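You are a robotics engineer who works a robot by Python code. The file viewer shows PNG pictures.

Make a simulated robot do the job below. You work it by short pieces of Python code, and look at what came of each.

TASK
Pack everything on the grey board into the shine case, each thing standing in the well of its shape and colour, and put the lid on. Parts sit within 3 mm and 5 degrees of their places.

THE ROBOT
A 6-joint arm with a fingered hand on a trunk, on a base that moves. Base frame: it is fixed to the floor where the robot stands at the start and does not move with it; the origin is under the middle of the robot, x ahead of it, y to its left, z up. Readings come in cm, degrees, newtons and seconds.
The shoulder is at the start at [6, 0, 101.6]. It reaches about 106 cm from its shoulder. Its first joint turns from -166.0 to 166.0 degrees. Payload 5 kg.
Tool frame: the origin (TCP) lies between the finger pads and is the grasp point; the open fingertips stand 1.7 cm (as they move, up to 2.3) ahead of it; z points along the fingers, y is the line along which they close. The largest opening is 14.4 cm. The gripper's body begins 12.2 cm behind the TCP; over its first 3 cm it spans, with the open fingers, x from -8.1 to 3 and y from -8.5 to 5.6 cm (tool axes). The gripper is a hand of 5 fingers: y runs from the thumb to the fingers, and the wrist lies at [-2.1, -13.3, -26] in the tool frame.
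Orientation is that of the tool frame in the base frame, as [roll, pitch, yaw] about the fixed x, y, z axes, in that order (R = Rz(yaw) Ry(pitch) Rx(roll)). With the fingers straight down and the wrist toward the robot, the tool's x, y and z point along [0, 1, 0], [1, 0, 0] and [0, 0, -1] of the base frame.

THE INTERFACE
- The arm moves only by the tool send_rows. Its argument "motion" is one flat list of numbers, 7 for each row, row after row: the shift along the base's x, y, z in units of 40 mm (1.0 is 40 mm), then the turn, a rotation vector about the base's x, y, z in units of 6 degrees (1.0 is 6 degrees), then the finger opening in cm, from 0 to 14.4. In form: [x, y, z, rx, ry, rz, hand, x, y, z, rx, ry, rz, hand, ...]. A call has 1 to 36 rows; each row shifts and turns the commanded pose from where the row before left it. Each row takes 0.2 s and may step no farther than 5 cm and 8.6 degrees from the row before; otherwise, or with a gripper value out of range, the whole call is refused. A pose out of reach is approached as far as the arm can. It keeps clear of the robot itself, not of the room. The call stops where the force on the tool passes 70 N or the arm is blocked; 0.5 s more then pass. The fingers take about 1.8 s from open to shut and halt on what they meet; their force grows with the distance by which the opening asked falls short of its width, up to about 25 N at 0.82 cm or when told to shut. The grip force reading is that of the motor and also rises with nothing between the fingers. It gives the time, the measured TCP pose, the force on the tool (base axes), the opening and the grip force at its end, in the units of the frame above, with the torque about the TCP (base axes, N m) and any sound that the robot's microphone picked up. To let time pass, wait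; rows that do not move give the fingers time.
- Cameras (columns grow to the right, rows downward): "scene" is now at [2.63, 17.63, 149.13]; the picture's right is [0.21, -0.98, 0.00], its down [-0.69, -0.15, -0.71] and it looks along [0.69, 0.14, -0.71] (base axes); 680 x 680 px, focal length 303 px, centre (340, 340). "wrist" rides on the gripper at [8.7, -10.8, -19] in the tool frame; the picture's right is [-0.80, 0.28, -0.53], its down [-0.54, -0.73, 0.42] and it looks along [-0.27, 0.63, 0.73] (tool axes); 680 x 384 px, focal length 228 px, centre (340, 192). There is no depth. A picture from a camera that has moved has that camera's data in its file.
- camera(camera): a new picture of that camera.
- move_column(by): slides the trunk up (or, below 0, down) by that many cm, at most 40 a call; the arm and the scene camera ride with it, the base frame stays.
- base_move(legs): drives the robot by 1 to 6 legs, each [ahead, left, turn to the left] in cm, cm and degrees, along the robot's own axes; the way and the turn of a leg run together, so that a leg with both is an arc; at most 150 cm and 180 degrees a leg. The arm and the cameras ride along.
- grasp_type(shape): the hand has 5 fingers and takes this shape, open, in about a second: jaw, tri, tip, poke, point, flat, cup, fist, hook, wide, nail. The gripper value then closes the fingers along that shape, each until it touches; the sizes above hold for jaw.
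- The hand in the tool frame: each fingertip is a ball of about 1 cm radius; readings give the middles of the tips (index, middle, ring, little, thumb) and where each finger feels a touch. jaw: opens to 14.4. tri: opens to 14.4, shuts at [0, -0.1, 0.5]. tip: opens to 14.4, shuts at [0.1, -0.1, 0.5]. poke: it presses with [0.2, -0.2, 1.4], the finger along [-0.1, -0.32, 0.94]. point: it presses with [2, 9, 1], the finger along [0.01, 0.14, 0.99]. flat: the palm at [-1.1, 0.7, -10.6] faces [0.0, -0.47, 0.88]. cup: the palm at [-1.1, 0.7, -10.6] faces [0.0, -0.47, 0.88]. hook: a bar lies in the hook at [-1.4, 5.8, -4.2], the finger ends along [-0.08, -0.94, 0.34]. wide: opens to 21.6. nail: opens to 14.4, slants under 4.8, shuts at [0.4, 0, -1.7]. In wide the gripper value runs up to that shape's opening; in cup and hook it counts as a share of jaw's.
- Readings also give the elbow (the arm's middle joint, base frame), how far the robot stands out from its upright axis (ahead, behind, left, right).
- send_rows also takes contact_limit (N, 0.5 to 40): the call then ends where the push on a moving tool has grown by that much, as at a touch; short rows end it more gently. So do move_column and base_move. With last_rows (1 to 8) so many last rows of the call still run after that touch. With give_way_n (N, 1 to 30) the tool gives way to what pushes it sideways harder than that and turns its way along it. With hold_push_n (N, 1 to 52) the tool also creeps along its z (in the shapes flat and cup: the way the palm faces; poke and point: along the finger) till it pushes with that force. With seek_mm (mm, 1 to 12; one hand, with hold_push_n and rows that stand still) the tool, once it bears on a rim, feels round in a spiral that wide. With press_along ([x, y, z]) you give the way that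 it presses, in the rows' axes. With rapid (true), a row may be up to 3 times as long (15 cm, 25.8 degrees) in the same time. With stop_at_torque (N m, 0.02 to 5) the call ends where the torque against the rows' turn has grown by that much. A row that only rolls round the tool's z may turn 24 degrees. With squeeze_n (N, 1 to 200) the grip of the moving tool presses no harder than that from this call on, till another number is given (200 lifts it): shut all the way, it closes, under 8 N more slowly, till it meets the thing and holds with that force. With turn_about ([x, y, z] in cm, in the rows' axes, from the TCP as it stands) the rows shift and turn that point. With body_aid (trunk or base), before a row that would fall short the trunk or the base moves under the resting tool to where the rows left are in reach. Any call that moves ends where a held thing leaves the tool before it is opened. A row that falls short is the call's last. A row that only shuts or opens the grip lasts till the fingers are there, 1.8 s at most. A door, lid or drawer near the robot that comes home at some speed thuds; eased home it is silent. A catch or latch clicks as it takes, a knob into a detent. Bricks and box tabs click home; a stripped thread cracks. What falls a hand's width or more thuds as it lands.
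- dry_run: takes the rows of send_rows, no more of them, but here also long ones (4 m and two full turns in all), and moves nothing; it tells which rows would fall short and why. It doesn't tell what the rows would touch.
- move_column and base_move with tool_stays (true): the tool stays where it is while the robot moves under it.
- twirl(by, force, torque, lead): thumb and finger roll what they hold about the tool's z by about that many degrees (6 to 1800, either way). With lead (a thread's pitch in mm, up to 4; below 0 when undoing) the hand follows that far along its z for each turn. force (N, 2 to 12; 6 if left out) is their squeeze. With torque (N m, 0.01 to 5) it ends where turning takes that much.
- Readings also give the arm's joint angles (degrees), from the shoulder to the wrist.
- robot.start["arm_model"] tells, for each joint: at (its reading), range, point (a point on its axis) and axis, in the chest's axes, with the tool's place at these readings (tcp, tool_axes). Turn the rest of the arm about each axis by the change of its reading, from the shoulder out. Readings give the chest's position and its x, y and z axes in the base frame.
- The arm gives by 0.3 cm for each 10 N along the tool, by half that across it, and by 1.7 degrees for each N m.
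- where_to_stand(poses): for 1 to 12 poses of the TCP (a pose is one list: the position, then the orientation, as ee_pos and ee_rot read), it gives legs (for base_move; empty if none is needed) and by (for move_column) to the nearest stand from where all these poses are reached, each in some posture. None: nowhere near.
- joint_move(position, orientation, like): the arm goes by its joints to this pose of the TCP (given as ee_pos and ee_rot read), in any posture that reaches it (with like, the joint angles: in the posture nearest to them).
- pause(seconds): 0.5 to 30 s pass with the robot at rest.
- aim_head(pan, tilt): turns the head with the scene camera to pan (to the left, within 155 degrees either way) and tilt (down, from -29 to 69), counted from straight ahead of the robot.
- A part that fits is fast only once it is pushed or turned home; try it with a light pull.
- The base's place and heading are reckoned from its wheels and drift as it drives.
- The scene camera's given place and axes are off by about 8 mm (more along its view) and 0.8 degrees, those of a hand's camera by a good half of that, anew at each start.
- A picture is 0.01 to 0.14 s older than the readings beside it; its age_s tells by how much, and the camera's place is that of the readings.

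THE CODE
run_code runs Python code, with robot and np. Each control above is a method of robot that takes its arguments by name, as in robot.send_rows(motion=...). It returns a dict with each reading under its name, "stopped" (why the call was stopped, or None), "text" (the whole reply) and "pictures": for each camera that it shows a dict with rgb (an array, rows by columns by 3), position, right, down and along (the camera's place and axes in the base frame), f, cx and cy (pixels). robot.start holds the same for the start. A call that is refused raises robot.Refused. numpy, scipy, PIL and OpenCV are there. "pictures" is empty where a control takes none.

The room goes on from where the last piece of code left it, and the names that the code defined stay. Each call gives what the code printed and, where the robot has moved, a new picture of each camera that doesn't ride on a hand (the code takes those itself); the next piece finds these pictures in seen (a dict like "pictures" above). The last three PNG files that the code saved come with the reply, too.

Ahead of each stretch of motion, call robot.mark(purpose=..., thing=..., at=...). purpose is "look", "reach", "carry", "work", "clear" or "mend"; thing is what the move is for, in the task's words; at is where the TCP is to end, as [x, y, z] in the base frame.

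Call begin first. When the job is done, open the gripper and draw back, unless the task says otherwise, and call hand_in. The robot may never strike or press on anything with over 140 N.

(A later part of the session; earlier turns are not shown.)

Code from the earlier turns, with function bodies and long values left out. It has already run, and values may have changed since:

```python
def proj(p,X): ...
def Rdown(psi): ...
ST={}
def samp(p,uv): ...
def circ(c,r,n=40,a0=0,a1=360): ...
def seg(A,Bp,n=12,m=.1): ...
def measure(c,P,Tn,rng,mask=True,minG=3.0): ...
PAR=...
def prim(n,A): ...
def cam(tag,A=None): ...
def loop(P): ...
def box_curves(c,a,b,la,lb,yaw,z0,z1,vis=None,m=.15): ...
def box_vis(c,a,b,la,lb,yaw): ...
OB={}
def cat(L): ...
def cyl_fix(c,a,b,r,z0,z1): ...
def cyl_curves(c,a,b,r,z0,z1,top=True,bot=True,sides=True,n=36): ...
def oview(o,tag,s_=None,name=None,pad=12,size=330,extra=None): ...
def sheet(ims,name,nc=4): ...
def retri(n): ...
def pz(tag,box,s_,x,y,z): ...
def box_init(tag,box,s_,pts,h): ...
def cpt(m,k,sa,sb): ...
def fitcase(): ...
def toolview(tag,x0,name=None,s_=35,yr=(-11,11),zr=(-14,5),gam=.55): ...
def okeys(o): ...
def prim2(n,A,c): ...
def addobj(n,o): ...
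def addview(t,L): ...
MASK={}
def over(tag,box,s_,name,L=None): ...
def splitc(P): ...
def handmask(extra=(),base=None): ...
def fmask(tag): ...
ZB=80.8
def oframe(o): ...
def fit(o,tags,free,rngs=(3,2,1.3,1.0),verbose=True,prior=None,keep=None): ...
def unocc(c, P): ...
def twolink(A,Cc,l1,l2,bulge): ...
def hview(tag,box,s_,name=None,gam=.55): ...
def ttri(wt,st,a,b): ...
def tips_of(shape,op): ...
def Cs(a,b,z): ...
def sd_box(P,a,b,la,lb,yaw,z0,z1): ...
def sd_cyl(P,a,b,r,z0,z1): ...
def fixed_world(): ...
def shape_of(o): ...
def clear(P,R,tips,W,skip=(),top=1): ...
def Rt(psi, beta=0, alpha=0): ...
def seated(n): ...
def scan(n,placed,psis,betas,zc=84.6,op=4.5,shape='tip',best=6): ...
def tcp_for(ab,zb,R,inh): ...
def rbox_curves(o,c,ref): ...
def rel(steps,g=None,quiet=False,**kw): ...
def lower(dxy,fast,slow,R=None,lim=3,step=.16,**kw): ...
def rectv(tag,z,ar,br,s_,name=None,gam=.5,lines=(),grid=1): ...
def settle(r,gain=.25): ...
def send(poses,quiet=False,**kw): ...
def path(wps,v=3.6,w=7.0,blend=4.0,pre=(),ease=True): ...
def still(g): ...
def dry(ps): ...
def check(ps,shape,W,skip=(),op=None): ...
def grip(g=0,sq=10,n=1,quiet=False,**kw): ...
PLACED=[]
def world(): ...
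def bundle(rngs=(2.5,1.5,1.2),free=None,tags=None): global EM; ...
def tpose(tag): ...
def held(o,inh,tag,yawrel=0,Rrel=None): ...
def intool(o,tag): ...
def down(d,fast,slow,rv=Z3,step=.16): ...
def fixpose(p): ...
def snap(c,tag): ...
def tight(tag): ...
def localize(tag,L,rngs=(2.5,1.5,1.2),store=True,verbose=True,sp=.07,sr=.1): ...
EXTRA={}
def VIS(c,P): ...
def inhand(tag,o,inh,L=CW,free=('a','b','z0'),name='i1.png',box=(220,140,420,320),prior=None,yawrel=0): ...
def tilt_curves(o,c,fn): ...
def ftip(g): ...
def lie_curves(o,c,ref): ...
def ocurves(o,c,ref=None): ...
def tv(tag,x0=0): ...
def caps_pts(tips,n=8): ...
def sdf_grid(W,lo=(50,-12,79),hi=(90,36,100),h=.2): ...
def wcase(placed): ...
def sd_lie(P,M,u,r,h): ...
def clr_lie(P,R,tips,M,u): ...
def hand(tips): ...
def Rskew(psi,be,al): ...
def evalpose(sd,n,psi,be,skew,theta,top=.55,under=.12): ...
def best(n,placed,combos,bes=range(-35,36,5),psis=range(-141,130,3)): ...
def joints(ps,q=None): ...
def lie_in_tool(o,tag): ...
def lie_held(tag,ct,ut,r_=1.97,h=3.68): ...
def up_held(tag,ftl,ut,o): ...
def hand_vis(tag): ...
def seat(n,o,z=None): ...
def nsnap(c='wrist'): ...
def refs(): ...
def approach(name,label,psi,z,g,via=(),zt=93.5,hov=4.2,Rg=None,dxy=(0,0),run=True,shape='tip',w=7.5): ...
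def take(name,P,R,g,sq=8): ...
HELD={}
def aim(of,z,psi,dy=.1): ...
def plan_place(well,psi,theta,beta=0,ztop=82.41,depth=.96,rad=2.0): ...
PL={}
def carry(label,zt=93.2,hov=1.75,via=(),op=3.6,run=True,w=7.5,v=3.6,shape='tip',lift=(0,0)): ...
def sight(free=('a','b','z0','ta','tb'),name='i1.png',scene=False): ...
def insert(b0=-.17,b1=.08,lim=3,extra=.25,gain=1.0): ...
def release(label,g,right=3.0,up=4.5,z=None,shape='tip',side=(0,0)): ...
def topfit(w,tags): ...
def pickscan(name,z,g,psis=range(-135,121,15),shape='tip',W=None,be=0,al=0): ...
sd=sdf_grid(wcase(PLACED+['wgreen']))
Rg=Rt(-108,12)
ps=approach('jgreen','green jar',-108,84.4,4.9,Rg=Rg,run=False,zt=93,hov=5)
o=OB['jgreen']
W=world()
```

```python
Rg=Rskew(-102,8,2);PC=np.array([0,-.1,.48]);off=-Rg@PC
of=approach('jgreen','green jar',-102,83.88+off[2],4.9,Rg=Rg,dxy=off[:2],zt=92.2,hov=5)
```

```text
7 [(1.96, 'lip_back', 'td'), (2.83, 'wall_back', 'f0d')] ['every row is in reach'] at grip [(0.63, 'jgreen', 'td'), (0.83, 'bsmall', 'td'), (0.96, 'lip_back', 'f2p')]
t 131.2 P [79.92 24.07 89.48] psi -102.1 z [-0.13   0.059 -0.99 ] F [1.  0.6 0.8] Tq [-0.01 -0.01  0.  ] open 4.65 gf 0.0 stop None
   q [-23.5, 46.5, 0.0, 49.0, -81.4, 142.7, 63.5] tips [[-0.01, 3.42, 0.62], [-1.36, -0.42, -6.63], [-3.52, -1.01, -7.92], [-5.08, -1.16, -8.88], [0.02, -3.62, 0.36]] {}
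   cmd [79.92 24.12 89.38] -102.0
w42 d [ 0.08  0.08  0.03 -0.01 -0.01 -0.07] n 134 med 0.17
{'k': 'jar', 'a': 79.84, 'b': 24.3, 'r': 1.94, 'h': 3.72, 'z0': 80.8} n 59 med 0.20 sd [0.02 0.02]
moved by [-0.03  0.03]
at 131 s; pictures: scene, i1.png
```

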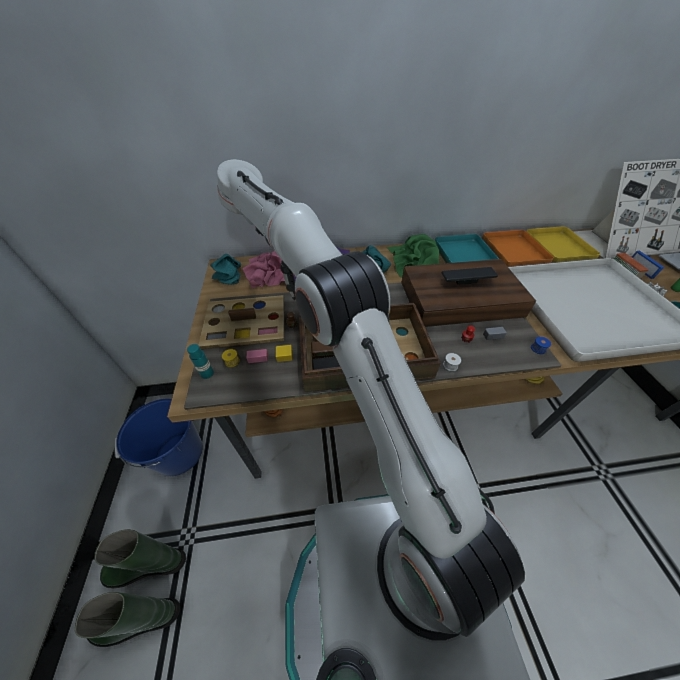

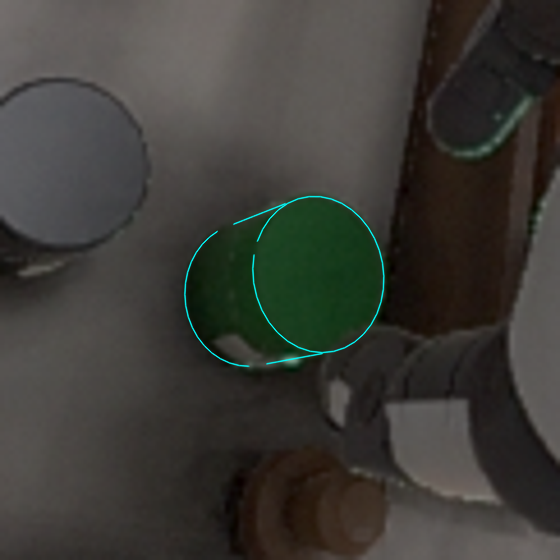

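```python
def sight(free=('a','b','z0','ta','tb'),name='i1.png',scene=False,usetouch=True):
    t=nsnap();o=HELD['o']
    oh=held(o,HELD['f'],t,Rrel=HELD['R']);EXTRA['wj']=('cyl',oh['a'],oh['b'],o.get('r',2.5)+.5,oh['z0'],oh['z0']+o['h']+.3);localize(t,refs());EXTRA.clear();MASK[t]=tight(t)
    oh=held(o,HELD['f'],t,Rrel=HELD['R']);tags=[t]
    if scene: ts=nsnap('scene');tags.append(ts)
    of=fit(oh,tags,list(free),prior=dict(a=.15,b=.15,z0=.06,ta=.8,tb=.8,yaw=2),keep=hand_vis(t),verbose=False)
    f,Rr=intool(of,t);tc=ST['r'].get('touch');dy=0
    if usetouch and tc and tc[0] and tc[4]:
        m=(np.array(tc[0])+tc[4])/2;ax=Rr[:,2];dy=m[1]-(f+ax*(m[2]-f[2])/ax[2])[1];f=f+[0,.5*dy,0]
    of=held(o,f,t,Rrel=Rr);O,Ro=oframe(of);u=Ro[:,2];Q=O+u*(PL['ztop']-.2-O[2])/u[2]
    PL.update(off=np.r_[PAR[PL['well']][:2]-Q[:2],0],now=O,unow=u,of=of,tag=t)
    print('in hand',f.round(2),'was',HELD['f'].round(2),'touch dy %.2f'%dy,'axis',Rr[:,2].round(3),'foot',O.round(2),'yaw %.1f'%of['yaw'],'to the well',PL['off'].round(2),'tool-cmd',(tpose(t)[0]-ST['C']).round(2))
    HELD.update(f=f,R=Rr)
    if name: sheet([oview(of,k,size=600,pad=25,extra=[(proj(cam(k),l),(255,255,0)) for l in splitc(prim(PL['well'],PAR)[0])]) for k in tags],name,len(tags))
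    return of
for n in('jgreen','jblack'): OB[n].update(r=1.97,h=3.72)
of=take('jgreen',np.array([of['a'],of['b'],83.85])+off,Rg,4.9)
plan_place('wgreen',-75,7,beta=8);of=carry('green jar',zt=92.6)
```

```text
t 133.8 P [79.89 24.12 84.39] psi -102.1 z [-0.131  0.06  -0.99 ] F [-0.1 -0.3 -0.3] Tq [ 0.01 -0.01  0.02] open 3.65 gf 8.1 stop None
   q [-23.6, 47.2, 0.0, 54.8, -72.6, 131.6, 74.4] tips [[-0.05, 2.59, 0.45], [-1.26, -0.45, -7.37], [-3.53, -1.02, -8.55], [-5.05, -1.13, -9.49], [-0.04, -2.98, 0.44]] {'touch': [[-0.07, 1.87, 0.51], None, None, None, [0.09, -2.1, 0.37]]}
   cmd [79.88 24.15 84.36] -102.0
w43 d [ 0.18 -0.03 -0.04 -0.   -0.01 -0.01] n 115 med 0.17
{'k': 'jar', 'a': 79.76, 'b': 24.19, 'r': 1.97, 'h': 3.72, 'z0': 80.8} n 44 med 0.15 sd [0.02 0.02]
in hand [0.41 0.05 3.52] [-0.14  -0.031 -0.99 ]
touch middle [ 0.01 -0.12  0.44] width 3.97
11 [(1.08, 'bsmall', 'td'), (1.98, 'wbr', 'td'), (3.07, 'lip_back', 'f0d'), (3.14, 'wall_back', 'f0d'), (5.21, 'wblue', 'f0d')] thing (1.5, 'lip_back') ['every row is in reach'] at the end [(0.49, 'insert', 'f0d'), (0.9, 'wbr', 'td'), (2.1, 'board', 'f0d')]
t 136.5 P [66.04  7.11 87.04] psi -74.9 z [-0.175  0.108 -0.979] F [-0.1  0.3 -0.7] Tq [ 0.02 -0.02  0.01] open 3.64 gf 8.6 stop None
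   q [-10.6, 5.2, 0.0, 111.0, -54.9, 84.7, 69.8] tips [[-0.05, 2.59, 0.45], [-1.19, -0.28, -8.32], [-3.48, -0.66, -9.32], [-5.26, -0.79, -10.09], [-0.04, -2.98, 0.44]] {'touch': [[0.01, 1.98, 0.56], None, None, None, [0.04, -2.1, 0.37]]}
   cmd [65.92  7.27 86.97] -75.0
w44 d [ 0.    0.05  0.01 -0.01  0.   -0.03] n 64 med 0.12
in hand [0.39 0.02 3.54] was [0.41 0.05 3.52] touch dy 0.02 axis [-0.118 -0.029 -0.993] foot [65.76  7.74 83.48] yaw 27.3 to the well [-0.06  0.03  0.  ] tool-cmd [ 0.09 -0.01  0.03]
at 136 s; pictures: scene, i2.png, i1.png
```

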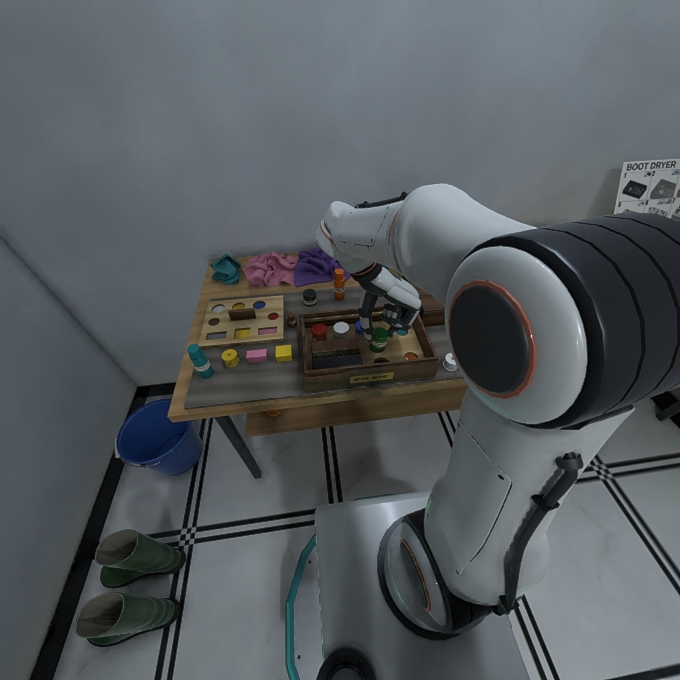

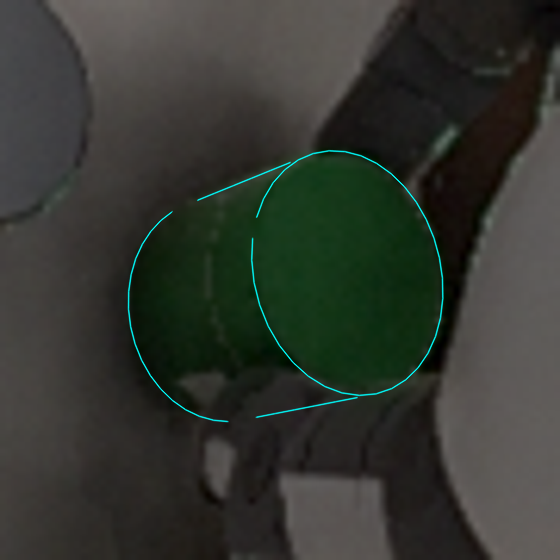

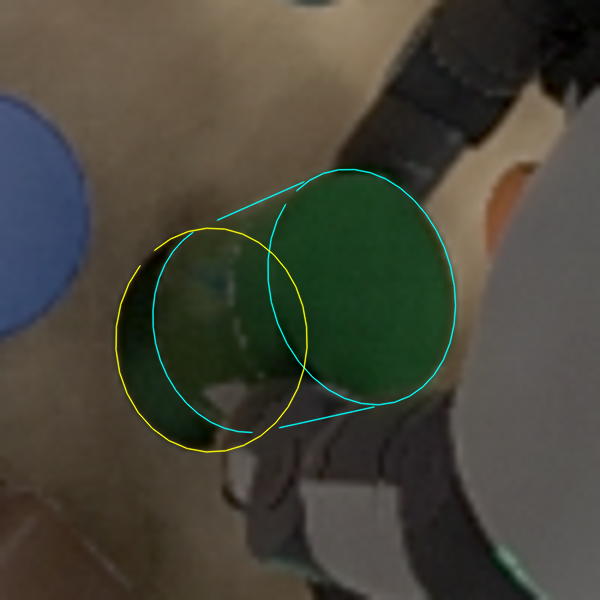

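```python
r=insert()
if PL['in']>.75:
    r=release('green jar',4.3,right=4.5)
    of=approach('jblack','black jar',10,84.38,5.2,zt=94.5,via=[([68,10,94],Rt(-68,6,2),5.2),([78,21,94.5],Rt(-15,2,0),5.2)])
```

```text
t 138.7 P [65.86  7.4  85.22] psi -74.9 z [-0.173  0.109 -0.979] F [-0.8  0.4 -0.4] Tq [-0.02 -0.03  0.02] open 3.64 gf 8.4 stop None
   q [-11.0, 6.2, 0.0, 112.6, -54.4, 82.1, 72.5] tips [[-0.05, 2.59, 0.45], [-1.19, -0.28, -8.32], [-3.48, -0.66, -9.32], [-5.26, -0.79, -10.09], [-0.04, -2.98, 0.44]] {'touch': [[-0.02, 1.9, 0.56], None, None, None, [-0.05, -2.17, 0.39]]}
   cmd [65.8   7.43 85.12] -75.0
w45 d [ 0.03  0.09 -0.03  0.02  0.01  0.02] n 46 med 0.18
foot [65.59  7.89 81.6 ] well [65.63  7.92] low edge under the rim 1.06 high edge 0.56
[(0.44, 'insert', 'f0d'), (0.45, 'wbr', 'td')]
t 145.8 P [65.64  7.73 89.52] psi -74.7 z [-0.142  0.041 -0.989] F [-0.3 -0.5 -1.1] Tq [-0.01  0.03  0.01] open 4.22 gf 0.1 stop None
   q [-13.9, 3.3, 0.0, 110.7, -60.3, 89.2, 71.6] tips [[0.06, 3.15, 0.64], [-1.23, -0.53, -6.73], [-3.54, -1.06, -7.89], [-5.11, -1.23, -8.78], [-0.05, -3.3, 0.45]] {}
   cmd [65.67  7.7  89.5 ] -74.8
w46 d [ 0.05 -0.04  0.09 -0.04 -0.01  0.  ] n 63 med 0.16
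15 [(2.64, 'jblack', 'f0d'), (3.24, 'wgreen', 'f0d'), (4.78, 'lip_back', 'f0d'), (5.19, 'borange', 'f3p')] ['every row is in reach'] at grip [(0.74, 'jblack', 'f0d'), (1.38, 'borange', 'f3m'), (1.73, 'board', 'f0d')]
t 149.3 P [86.83 24.12 88.59] psi 10.2 z [-0.002 -0.    -1.   ] F [-0.2 -0.  -0.2] Tq [ 0.02 -0.05  0.01] open 4.95 gf 0.0 stop None
   q [-12.0, 19.7, 0.0, 92.6, -11.4, 35.7, -5.6] tips [[0.02, 3.6, 0.64], [-1.19, -0.49, -6.69], [-3.54, -1.06, -7.89], [-5.11, -1.23, -8.78], [0.09, -3.84, 0.43]] {}
   cmd [86.8  24.02 88.58] 10.0
w47 d [ 0.02 -0.14  0.08 -0.04 -0.04  0.07] n 302 med 0.14
{'k': 'jar', 'a': 86.78, 'b': 24.01, 'r': 1.97, 'h': 3.72, 'z0': 80.8} n 49 med 0.18 sd [0.02 0.01]
moved by [-0.02  0.02]
at 149 s; pictures: scene, i2.png, i1.png
```

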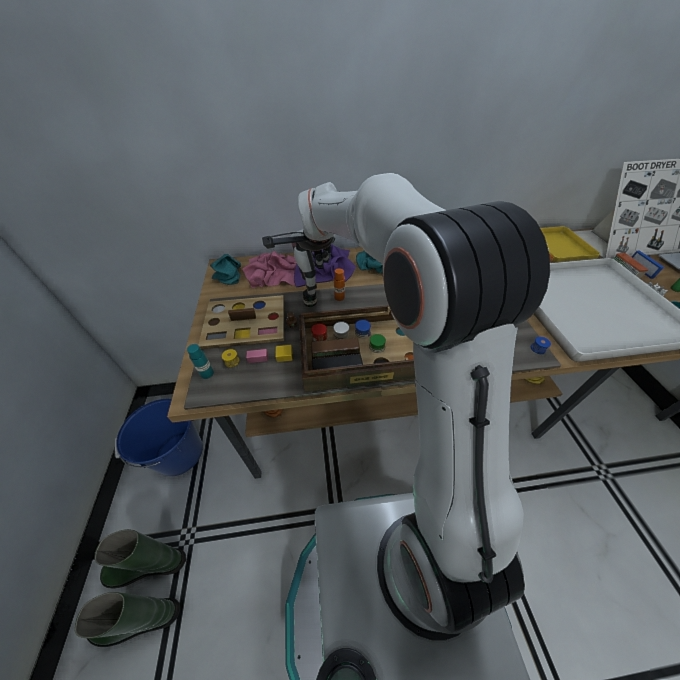

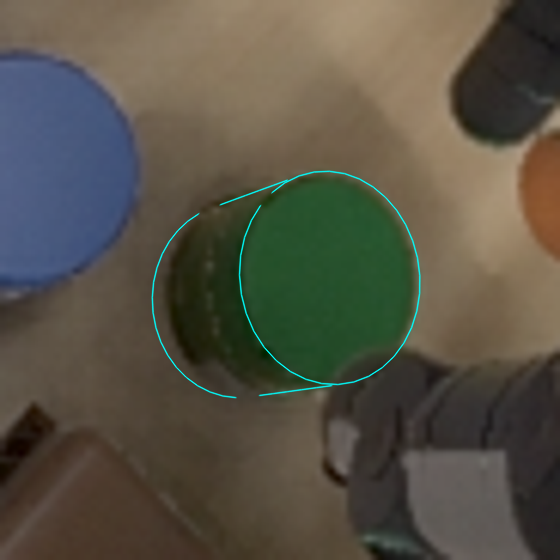

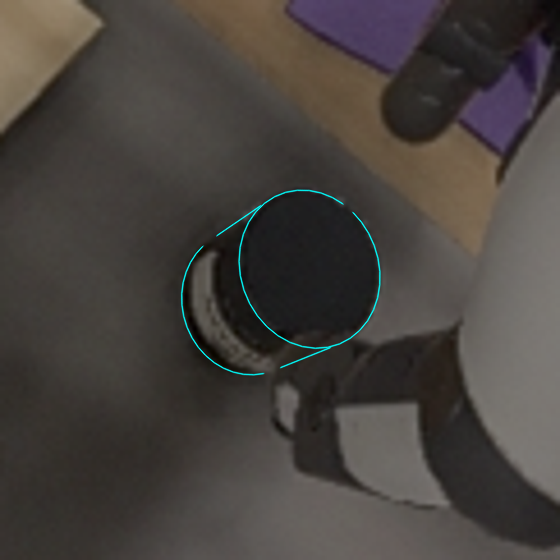

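```python
of=take('jblack',aim(of,84.36,10),Rdown(10),5.2)
plan_place('wblack',-80,7);ps=carry('black jar',zt=93,run=False,lift=(-1,.5))
```

```text
t 151.7 P [86.87 24.01 84.3 ] psi 10.1 z [-0.     0.002 -1.   ] F [ 0.1  0.5 -0.5] Tq [0.01 0.01 0.01] open 3.31 gf 7.3 stop None
   q [-11.9, 22.0, 0.0, 95.5, -10.1, 29.4, -3.6] tips [[0.04, 2.59, 0.57], [-1.21, -0.6, -7.07], [-3.47, -0.94, -8.18], [-5.1, -1.2, -9.09], [-0.03, -3.02, 0.35]] {'touch': [[-0.02, 1.82, 0.6], None, None, None, [0.0, -2.07, 0.4]]}
   cmd [86.87 24.02 84.33] 10.0
w48 d [-0.13  0.    0.07  0.03  0.03  0.07] n 231 med 0.18
{'k': 'jar', 'a': 86.7, 'b': 23.95, 'r': 1.97, 'h': 3.72, 'z0': 80.8} n 42 med 0.21 sd [0.02 0.02]
in hand [-0.1  -0.12  3.51] [ 0.001 -0.    -1.   ]
touch middle [-0.01 -0.12  0.5 ] width 3.89
18 [(1.58, 'ledge_front', 'td'), (1.69, 'borange', 'f3m'), (2.14, 'lip_front', 'td'), (3.49, 'lip_back', 'f0d'), (4.26, 'stop_front', 'f0d')] thing (0.96, 'ledge_front') ['every row is in reach'] at the end [(0.48, 'stop_front', 'f2p'), (0.53, 'insert', 'f0d'), (0.64, 'lip_front', 'f2p')]
at 152 s; pictures: scene, i2.png
```

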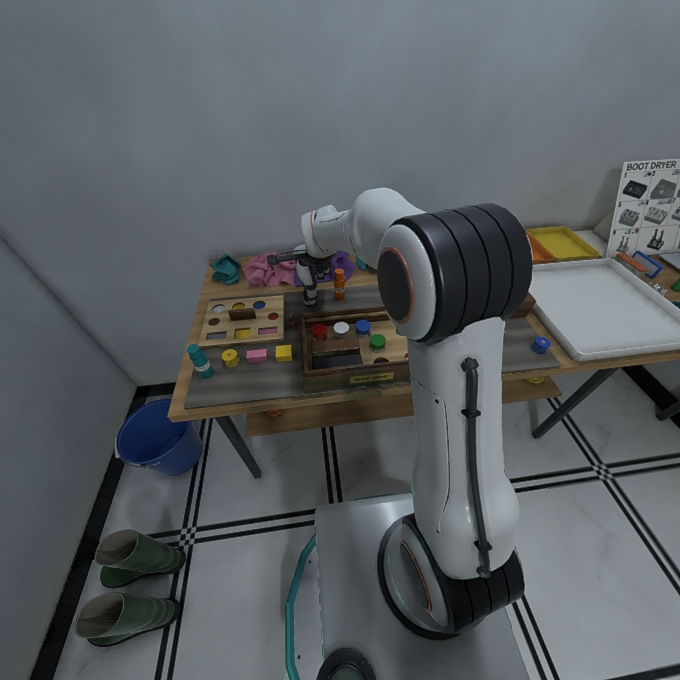

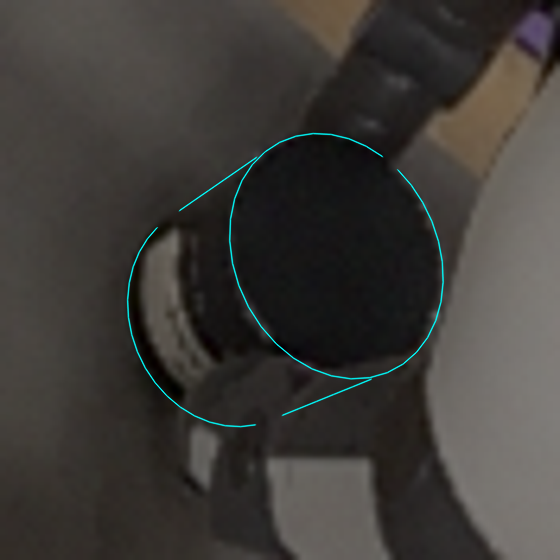

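```python
plan_place('wblack',-77,7);of=carry('black jar',zt=93,lift=(-1,.5))
```

```text
17 [(1.46, 'ledge_front', 'td'), (1.7, 'borange', 'f3m'), (2.05, 'lip_front', 'td'), (3.5, 'lip_back', 'f0d'), (5.31, 'wgreen', 'f0d')] thing (0.95, 'ledge_front') ['every row is in reach'] at the end [(0.53, 'insert', 'f0d'), (0.53, 'stop_front', 'f2p'), (0.75, 'lip_front', 'f2p')]
t 156.2 P [60.21  7.09 86.73] psi -77.1 z [-0.024  0.114 -0.993] F [-0.  -0.1 -0.6] Tq [ 0.01 -0.01  0.  ] open 3.29 gf 8.1 stop None
   q [-13.3, -8.4, 0.0, 126.6, -55.4, 77.8, 83.6] tips [[-0.04, 2.52, 0.63], [-1.16, -0.34, -8.27], [-3.6, -0.67, -9.31], [-5.29, -0.76, -10.02], [-0.09, -2.96, 0.46]] {'touch': [[-0.02, 1.83, 0.57], None, None, None, [-0.02, -2.13, 0.45]]}
   cmd [60.26  7.18 86.86] -77.0
w49 d [ 0.04 -0.08  0.09 -0.04 -0.03  0.  ] n 57 med 0.13
in hand [-0.14 -0.18  3.57] was [-0.1  -0.12  3.51] touch dy -0.06 axis [ 0.002  0.021 -1.   ] foot [60.04  7.66 83.23] yaw -87.2 to the well [0.02 0.07 0.  ] tool-cmd [ 0.04 -0.09 -0.1 ]
at 156 s; pictures: scene, i1.png
```

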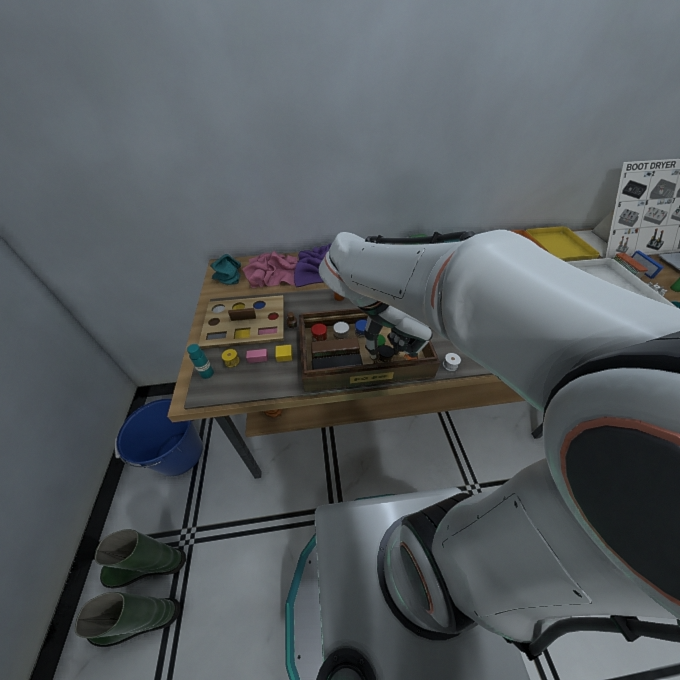

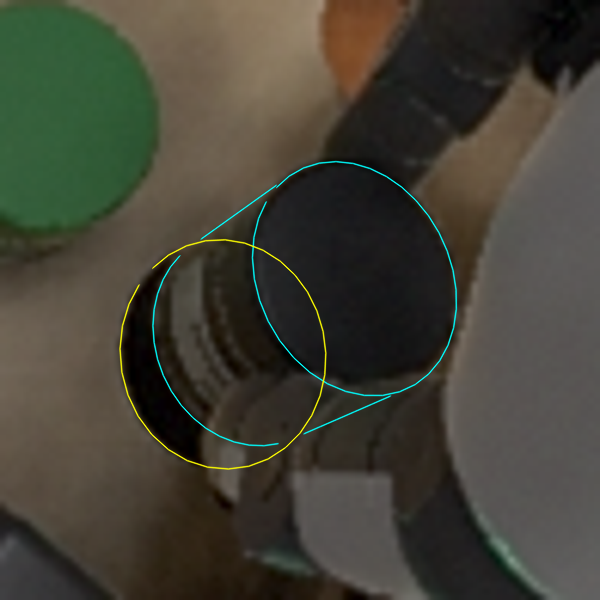

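```python
r=insert()
if PL['in']>.75:
    r=release('black jar',4.2,right=4.0)
    o=OB['borange'];o.update(a=float(PAR['o_otop'][0]),b=float(PAR['o_otop'][1]),r=1.57,h=9.72,z0=ZB)
    print(pickscan('borange',87.5,4.6,psis=range(-60,31,15)))
```

```text
t 158.7 P [60.26  7.38 85.09] psi -77.1 z [-0.023  0.118 -0.993] F [-1.2  0.7 -0.5] Tq [-0.02  0.01 -0.01] open 3.29 gf 7.8 stop None
   q [-13.7, -7.1, 0.0, 127.6, -55.1, 75.7, 86.1] tips [[-0.04, 2.52, 0.63], [-1.16, -0.34, -8.27], [-3.6, -0.67, -9.31], [-5.29, -0.76, -10.02], [-0.09, -2.96, 0.46]] {'touch': [[0.02, 1.79, 0.58], None, None, None, [0.0, -2.12, 0.44]]}
   cmd [60.25  7.4  85.21] -77.0
w50 d [ 0.04 -0.03  0.03 -0.02 -0.02 -0.01] n 48 med 0.08
foot [60.12  8.   81.71] well [60.03  7.87] low edge under the rim 0.98 high edge 0.42
[(0.46, 'wbk', 'td'), (0.62, 'insert', 'f0d'), (1.34, 'ledge_front', 'td')]
t 161.8 P [60.19  7.63 89.68] psi -77.1 z [-0.008  0.048 -0.999] F [-0.2 -1.3  0. ] Tq [ 0.04 -0.01 -0.01] open 3.99 gf 0.1 stop None
   q [-17.0, -9.6, 0.0, 124.5, -60.7, 84.9, 83.4] tips [[-0.05, 3.04, 0.63], [-1.2, -0.45, -6.66], [-3.5, -1.02, -7.88], [-5.08, -1.04, -8.85], [-0.03, -3.22, 0.54]] {}
   cmd [60.19  7.64 89.62] -77.0
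w51 d [-0.02  0.02 -0.01 -0.    0.01  0.02] n 59 med 0.11
[(-60, 9.2, 'wall_back'), (-45, 8.28, 'wall_back'), (-30, 7.57, 'wall_back'), (-15, 7.12, 'wall_back'), (0, 6.95, 'wall_back'), (15, 7.06, 'wall_back'), (30, 7.46, 'wall_back')]
at 162 s; pictures: scene, i1.png, i2.png
```

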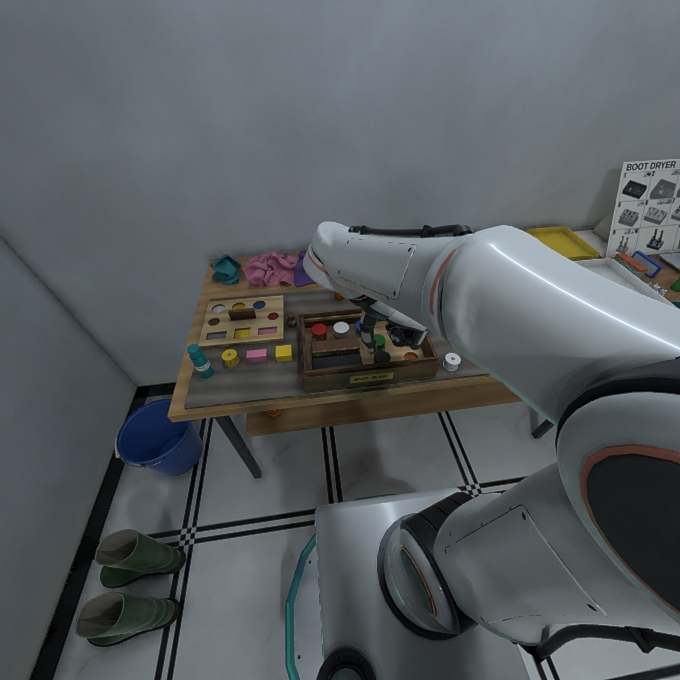

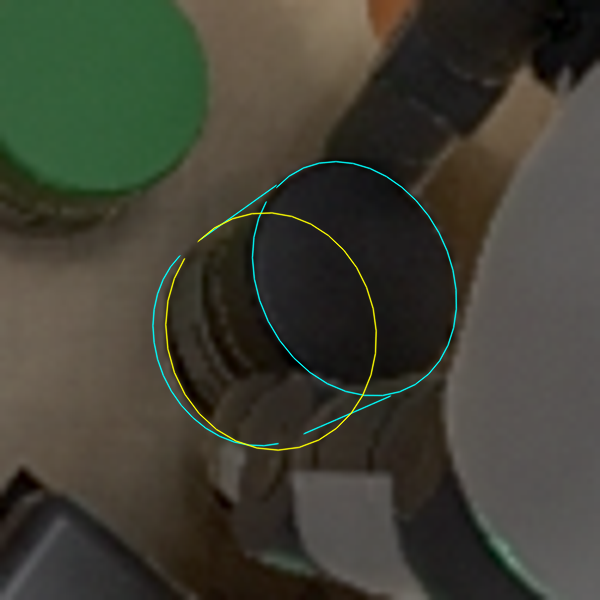

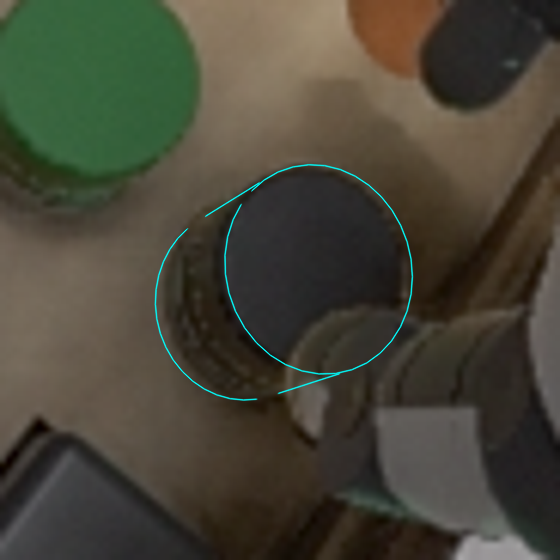

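```python
of=approach('borange','orange bottle',-10,87.55,4.5,zt=96,hov=6)
```

```text
12 [(1.81, 'borange', 'f0d'), (3.01, 'lip_front', 'td'), (6.6, 'lip_back', 'f0d'), (8.75, 'wgreen', 'f0d')] ['every row is in reach'] at grip [(0.57, 'borange', 'f1m'), (4.9, 'board', 'f0d'), (7.08, 'wall_back', 'tp')]
t 164.8 P [87.93 15.15 93.48] psi -10.2 z [-0.003  0.001 -1.   ] F [-0.  -0.4  0.4] Tq [ 0.02 -0.07  0.01] open 4.2 gf 0.1 stop None
   q [-7.5, 17.4, 0.0, 88.4, -28.6, 46.5, 15.0] tips [[0.03, 3.14, 0.6], [-1.2, -0.45, -6.66], [-3.5, -1.02, -7.88], [-5.08, -1.04, -8.85], [0.02, -3.4, 0.51]] {}
   cmd [87.88 15.03 93.53] -10.0
w52 d [-0.07  0.02 -0.05 -0.05  0.03  0.01] n 110 med 0.23
{'k': 'bot', 'a': 87.88, 'b': 15.04, 'r': 1.57, 'r2': 1.29, 'h': 9.72, 'h1': 7.3, 'z0': 80.8} n 57 med 0.15 sd [0.01 0.01]
moved by [0.02 0.04]
at 165 s; pictures: scene, i1.png
```

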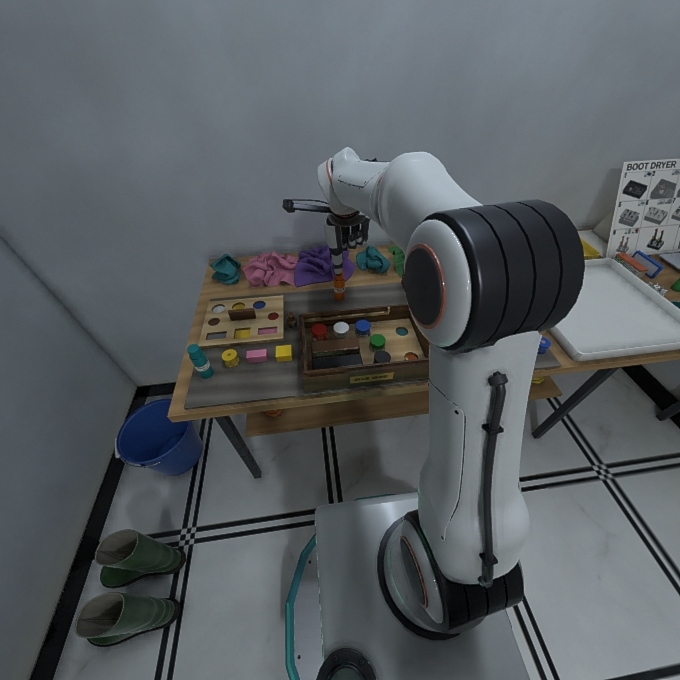

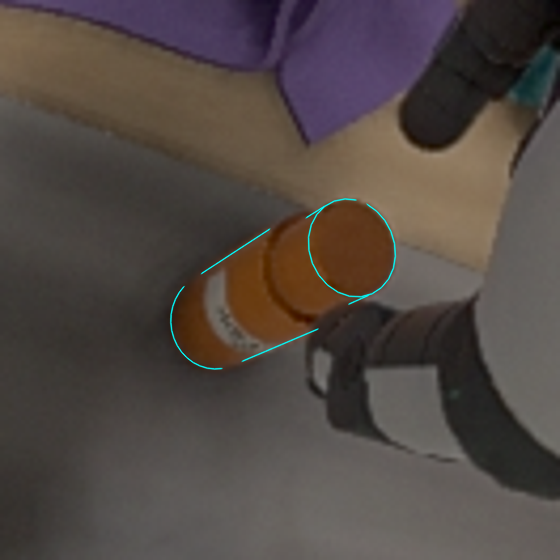

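```python
of=take('borange',aim(of,87.7,-10,.13),Rdown(-10),4.5,sq=10)
W=world()
for psi in(-45,-30,-15,0,15):
    plan_place('worange',psi,6,rad=1.6);print(psi,clear(PL['P'],PL['R'],tips_of('tip',3.6),W,top=2),joints([(PL['P'],PL['R'],0)])[0])
```

```text
t 168.5 P [88.08 14.97 87.75] psi -10.2 z [-0.003  0.002 -1.   ] F [-0.5 -0.  -0.8] Tq [-0.02  0.02  0.02] open 2.37 gf 10.4 stop None
   q [-7.4, 19.8, 0.0, 93.5, -29.3, 38.0, 21.3] tips [[0.13, 2.2, 0.61], [-1.14, -0.29, -8.34], [-3.54, -0.64, -9.19], [-5.18, -0.84, -10.01], [-0.05, -2.57, 0.42]] {'touch': [[0.17, 1.43, 0.62], None, None, None, [-0.03, -1.67, 0.35]]}
   cmd [88.04 15.01 87.71] -10.1
w53 d [-0.09  0.03 -0.05 -0.05  0.02  0.04] n 85 med 0.25
{'k': 'bot', 'a': 87.86, 'b': 15.04, 'r': 1.57, 'r2': 1.29, 'h': 9.72, 'h1': 7.3, 'z0': 80.8} n 40 med 0.25 sd [0.03 0.02]
in hand [-0.09 -0.15  6.96] [ 0.001 -0.005 -1.   ]
touch middle [ 0.07 -0.12  0.48] width 3.10
-45 [(-0.31, 'lip_right', 'f0d'), (0.18, 'wall_right', 'f0d')] [  4. -16. 131. -42.  52.  44.   0.]
-30 [(0.48, 'lip_right', 'f0d'), (0.82, 'wall_right', 'f0d')] [  9. -18. 132. -29.  44.  22.   0.]
-15 [(1.41, 'lip_front', 'td'), (1.48, 'lip_right', 'f0d')] [ 13. -17. 132. -12.  40.  -7.   0.]
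0 [(1.32, 'lip_front', 'td'), (1.76, 'wall_front', 'td')] [ 17. -16. 131.   4.  42. -38.   0.]
15 [(1.37, 'lip_front', 'td'), (1.8, 'wall_front', 'td')] [ 21. -13. 129.  14.  49. -65.   0.]
at 168 s; pictures: scene, i2.png
```

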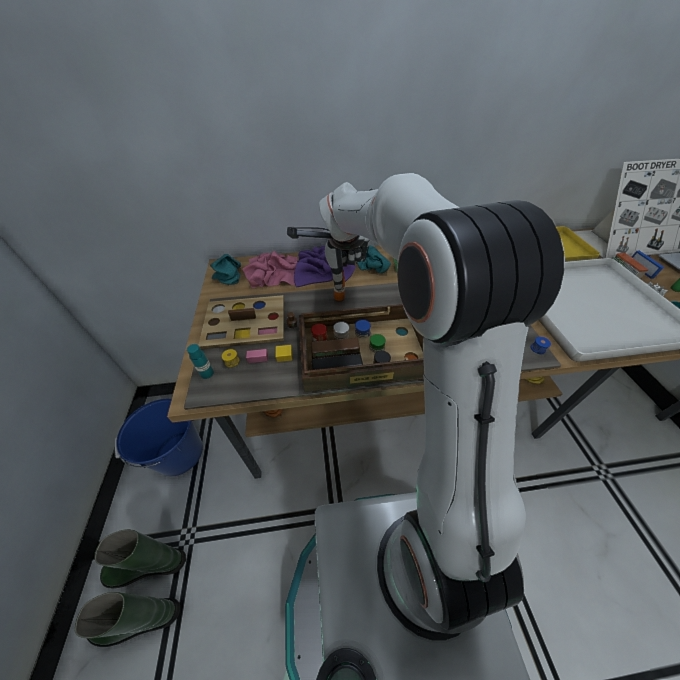

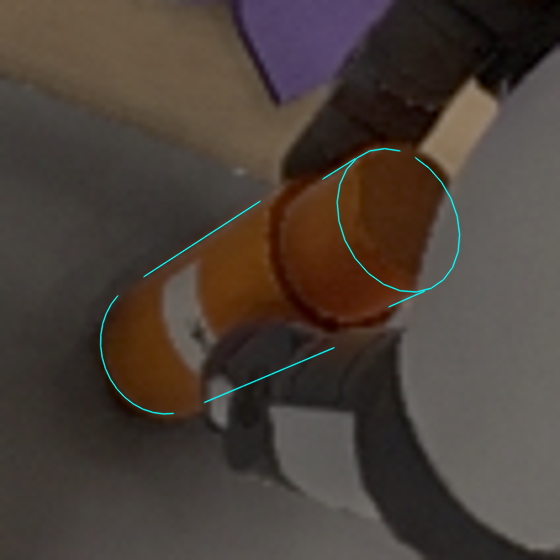

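```python
def bot_curves(o,c):
    d=c['position'][:2]-[o['a'],o['b']];D=np.linalg.norm(d);ph=np.degrees(np.arctan2(d[1],d[0]));z0=o['z0'];L=[]
    L.append(circ([o['a'],o['b'],z0],o['r']-.03,20,ph-80,ph+80));L.append(circ([o['a'],o['b'],z0+o['h']],o['r2'],28))
    for rr,za,zb_,n in((o['r'],z0,z0+o['h1'],18),(o['r2'],z0+o['h1']+(o['h']-o['h1'])*.5,z0+o['h'],4)):
        al=np.degrees(np.arccos(min(rr/D,1)))
        for s_ in(1,-1):
            t=np.radians(ph+s_*al);q=[o['a']+rr*np.cos(t),o['b']+rr*np.sin(t)];L.append(seg([*q,za],[*q,zb_],n,.06))
    return L
_oc4=ocurves
def ocurves(o,c,ref=None): return tilt_curves(o,c,bot_curves) if o['k']=='bot' else _oc4(o,c,ref)
ts=nsnap('scene');localize(ts,['wteal','tp','ty','tg','twhite','tbrown','tray'],sp=.05,sr=.1)
o=dict(HELD['o'],ta=1.,tb=0.)
of=fit(o,['w53',ts],['a','b','ta','tb'],rngs=(4,3,2,1.3,1),keep=hand_vis('w53'),prior=dict(ta=4,tb=4));f,Rr=intool(of,'w53');print(f.round(2),Rr[:,2].round(3),(f+Rr[:,2]*6.45).round(2))
sheet([oview(of,t,size=700,pad=10) for t in('w53',ts)],'i1.png',2)
```

```text
s54 d [0.   0.   0.   0.02 0.   0.  ] n 230 med 0.12
{'k': 'bot', 'a': 87.79, 'b': 15.02, 'r': 1.57, 'r2': 1.29, 'h': 9.72, 'h1': 7.3, 'z0': 80.8, 'ta': 0.54, 'tb': 1.5} n 113 med 0.18 sd [0.02 0.02 0.22 0.24]
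[-0.12 -0.21  6.96] [-0.004  0.022 -1.   ] [-0.14 -0.07  0.51]
at 168 s; pictures: i1.png
```

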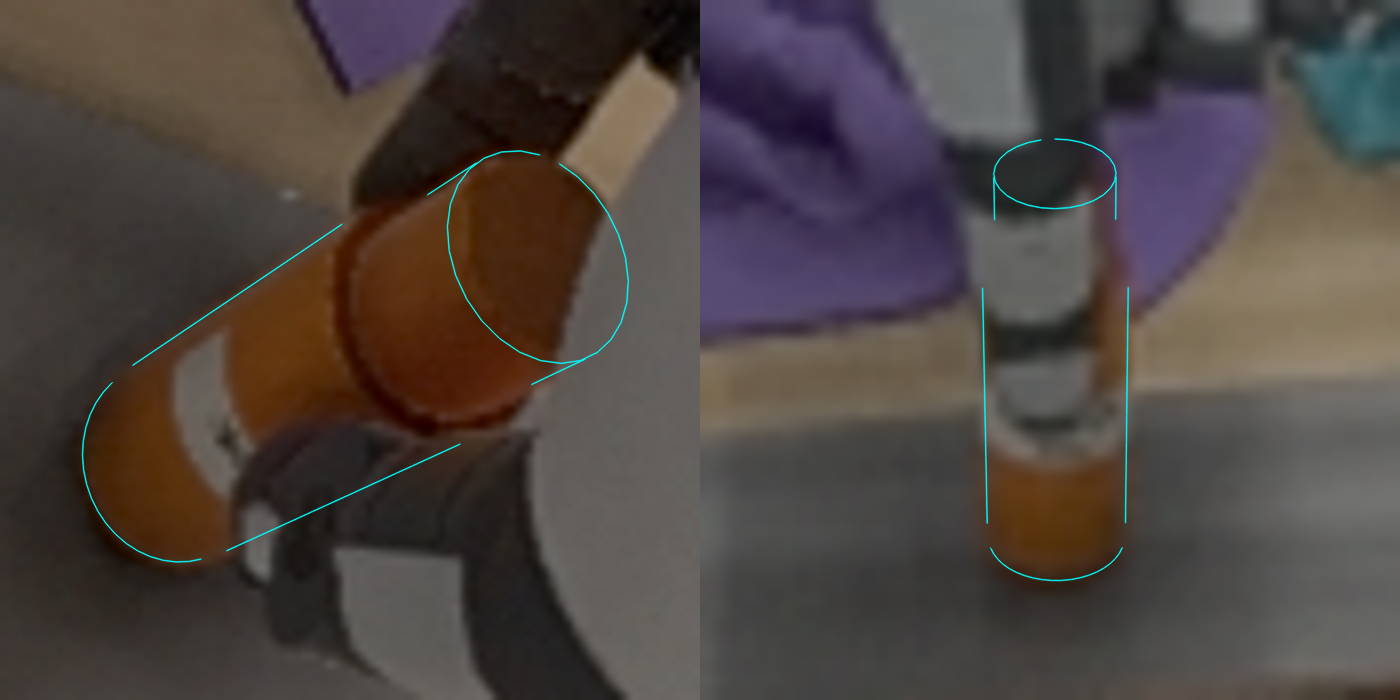

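```python
HELD.update(o=of,f=f,R=Rr);plan_place('worange',-10,5,rad=1.6);of=carry('orange bottle',zt=96.3,op=2.6)
```

```text
14 [(2.48, 'lip_right', 'f0d'), (5.98, 'board', 'f0d'), (6.89, 'lip_back', 'f0d'), (7.03, 'stop_back', 'f0d')] thing (1.79, 'lip_right') ['every row is in reach'] at the end [(1.36, 'lip_front', 'td'), (1.76, 'wall_front', 'td'), (1.92, 'stop_front', 'td')]
t 172.3 P [61.96  0.14 90.25] psi -10.2 z [-0.062  0.009 -0.998] F [-0.2 -0.4 -0.9] Tq [-0.02 -0.01  0.04] open 2.43 gf 9.7 stop None
   q [14.8, -20.0, 0.0, 132.5, -6.0, 39.8, -17.7] tips [[-0.01, 2.09, 0.64], [-1.14, -0.29, -8.34], [-3.51, -0.65, -9.33], [-5.18, -0.84, -10.01], [0.13, -2.57, 0.37]] {'touch': [[0.08, 1.4, 0.64], None, None, None, [0.08, -1.62, 0.38]]}
   cmd [61.96  0.19 90.26] -10.0
w55 d [ 0.08 -0.04  0.04 -0.04 -0.01  0.03] n 132 med 0.09
in hand [-0.09 -0.23  6.95] was [-0.12 -0.21  6.96] touch dy -0.05 axis [-0.013  0.022 -1.   ] foot [61.22  0.15 83.33] yaw -0.1 to the well [0.06 0.   0.  ] tool-cmd [-0.06 -0.04 -0.01]
at 172 s; pictures: scene, i1.png
```

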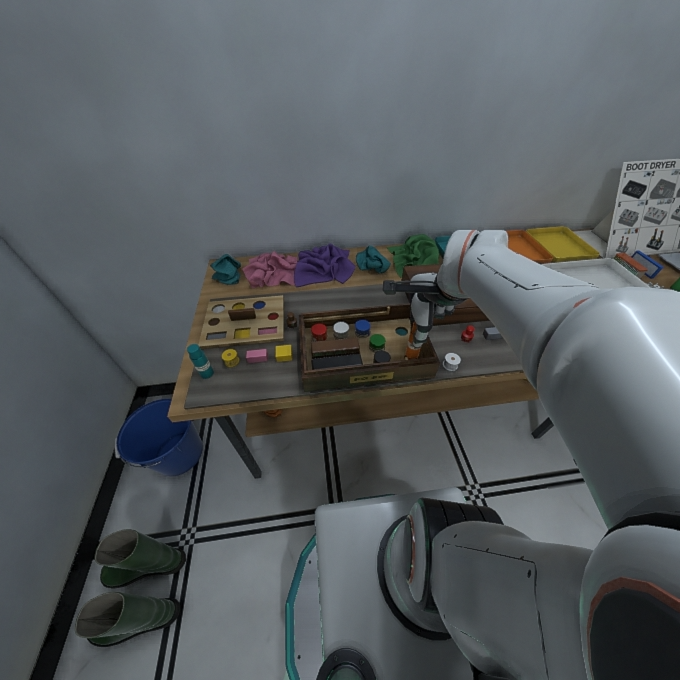

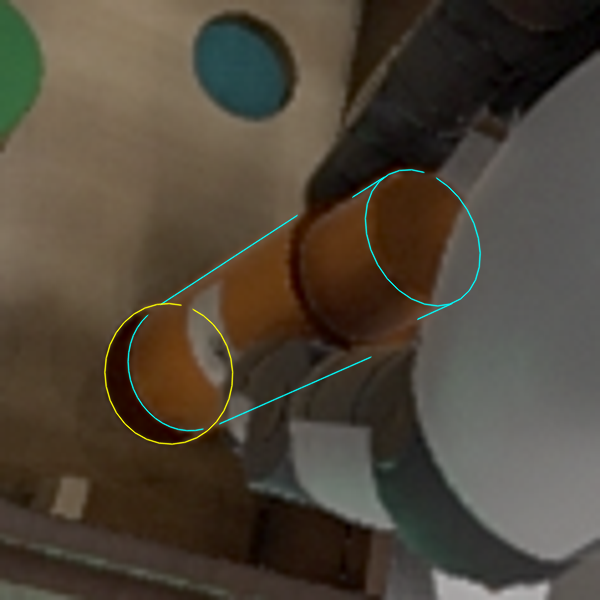

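```python
import inspect
r=insert()
print(r['text'])
```

```text
t 174.7 P [62.    0.14 88.28] psi -10.2 z [-0.062  0.009 -0.998] F [ 0.2 -0.3 -0.5] Tq [-0.01  0.01  0.04] open 2.49 gf 9.8 stop None
   q [14.6, -18.8, 0.0, 134.2, -4.9, 36.4, -16.8] tips [[-0.01, 2.09, 0.64], [-1.14, -0.29, -8.34], [-3.51, -0.65, -9.33], [-5.18, -0.84, -10.01], [0.13, -2.57, 0.37]] {'touch': [[0.06, 1.44, 0.59], None, None, None, [0.05, -1.67, 0.38]]}
   cmd [61.96  0.2  88.37] -10.1
w56 d [ 0.1   0.05  0.01 -0.03 -0.01  0.01] n 101 med 0.11
foot [61.29  0.26 81.49] well [61.19  0.19] low edge under the rim 1.07 high edge 0.78
clock: 174.7
ee_pos: [59.25, 18.26, 88.28]
ee_rot: [-176.4, 0.1, 96.8]
wrist_force: [0.3, -0.2, -0.5]
ft_torque: [-0.01, 0.01, 0.04]
opening: 2.49
gripper_force: 9.8
shape: tip
fingertips: [[-0.01, 2.09, 0.64], [-1.14, -0.29, -8.34], [-3.51, -0.65, -9.33], [-5.18, -0.84, -10.01], [0.13, -2.57, 0.37]]
touch: [[0.06, 1.44, 0.59], -, -, -, [0.05, -1.67, 0.38]]
joint angles: [14.6, -18.8, 0.0, 134.2, -4.9, 36.4, -16.8]
elbow: [9.11, 13.26, 129.47]
joints allow a turn about the tool's z of: [0.0, 0.0]
trunk travel left (down, up): [-35.5, 23.5]
robot x, y, heading: [11.11, 11.85, 17.2]
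stands out: [54.6, 31.9, 31.9, 31.9]
chest position: [11.14, 11.74, 94.53]
chest axes: [[0.9557, 0.2942, -0.0003], [-0.2942, 0.9557, -0.0002], [0.0002, 0.0003, 1.0]]
head pan, tilt: [-7.1, 48.0]
at 175 s; pictures: scene, i1.png
```

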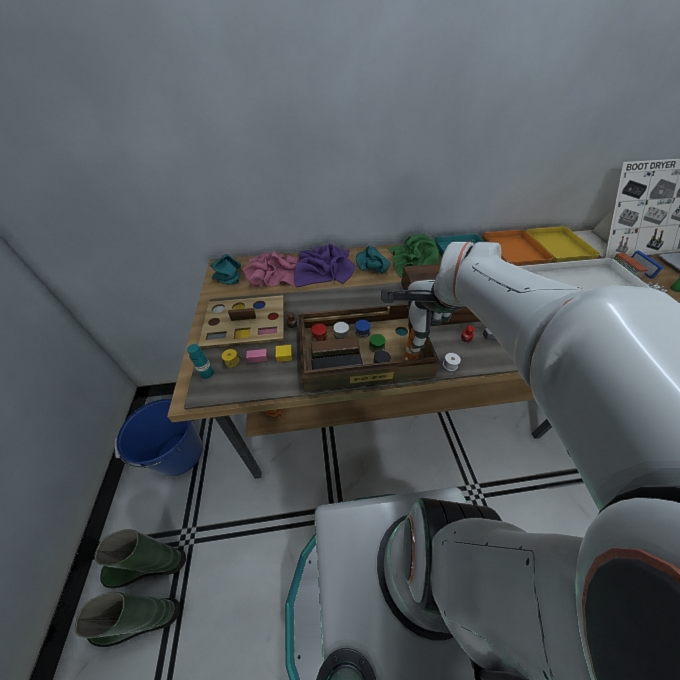

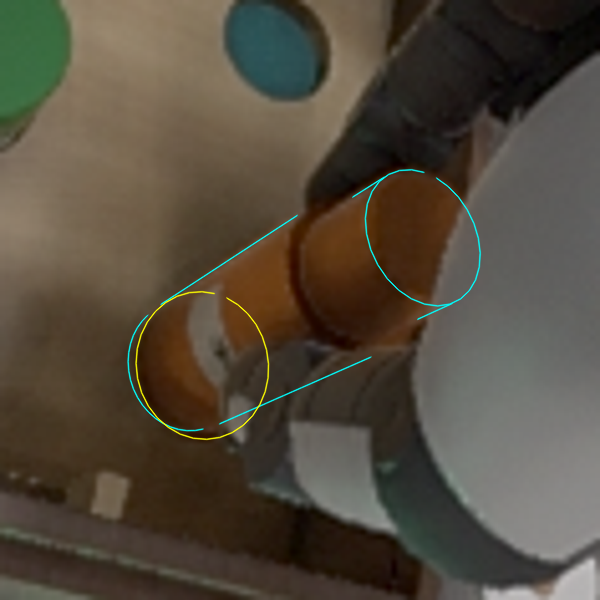

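```python
r=release('orange bottle',4.2,right=5,up=6.5)
print(PLACED)
```

```text
[(0.26, 'lip_front', 'td')]
t 177.9 P [61.16  0.26 94.77] psi -10.2 z [ 0.014 -0.019 -1.   ] F [0.  0.4 0.2] Tq [-0.01 -0.01  0.01] open 4.15 gf 0.1 stop None
   q [14.4, -26.7, 0.0, 132.4, -7.8, 42.3, -17.2] tips [[0.0, 3.26, 0.6], [-1.2, -0.61, -6.74], [-3.55, -0.95, -7.96], [-5.18, -1.11, -8.74], [0.0, -3.18, 0.39]] {}
   cmd [61.32  0.35 94.76] -10.1
w57 d [-0.12 -0.02 -0.05 -0.05  0.06  0.05] n 200 med 0.08
['wbr', 'wbk', 'wred', 'wwhite', 'wblue', 'wgreen', 'wblack', 'worange']
at 178 s; pictures: scene, i2.png
```

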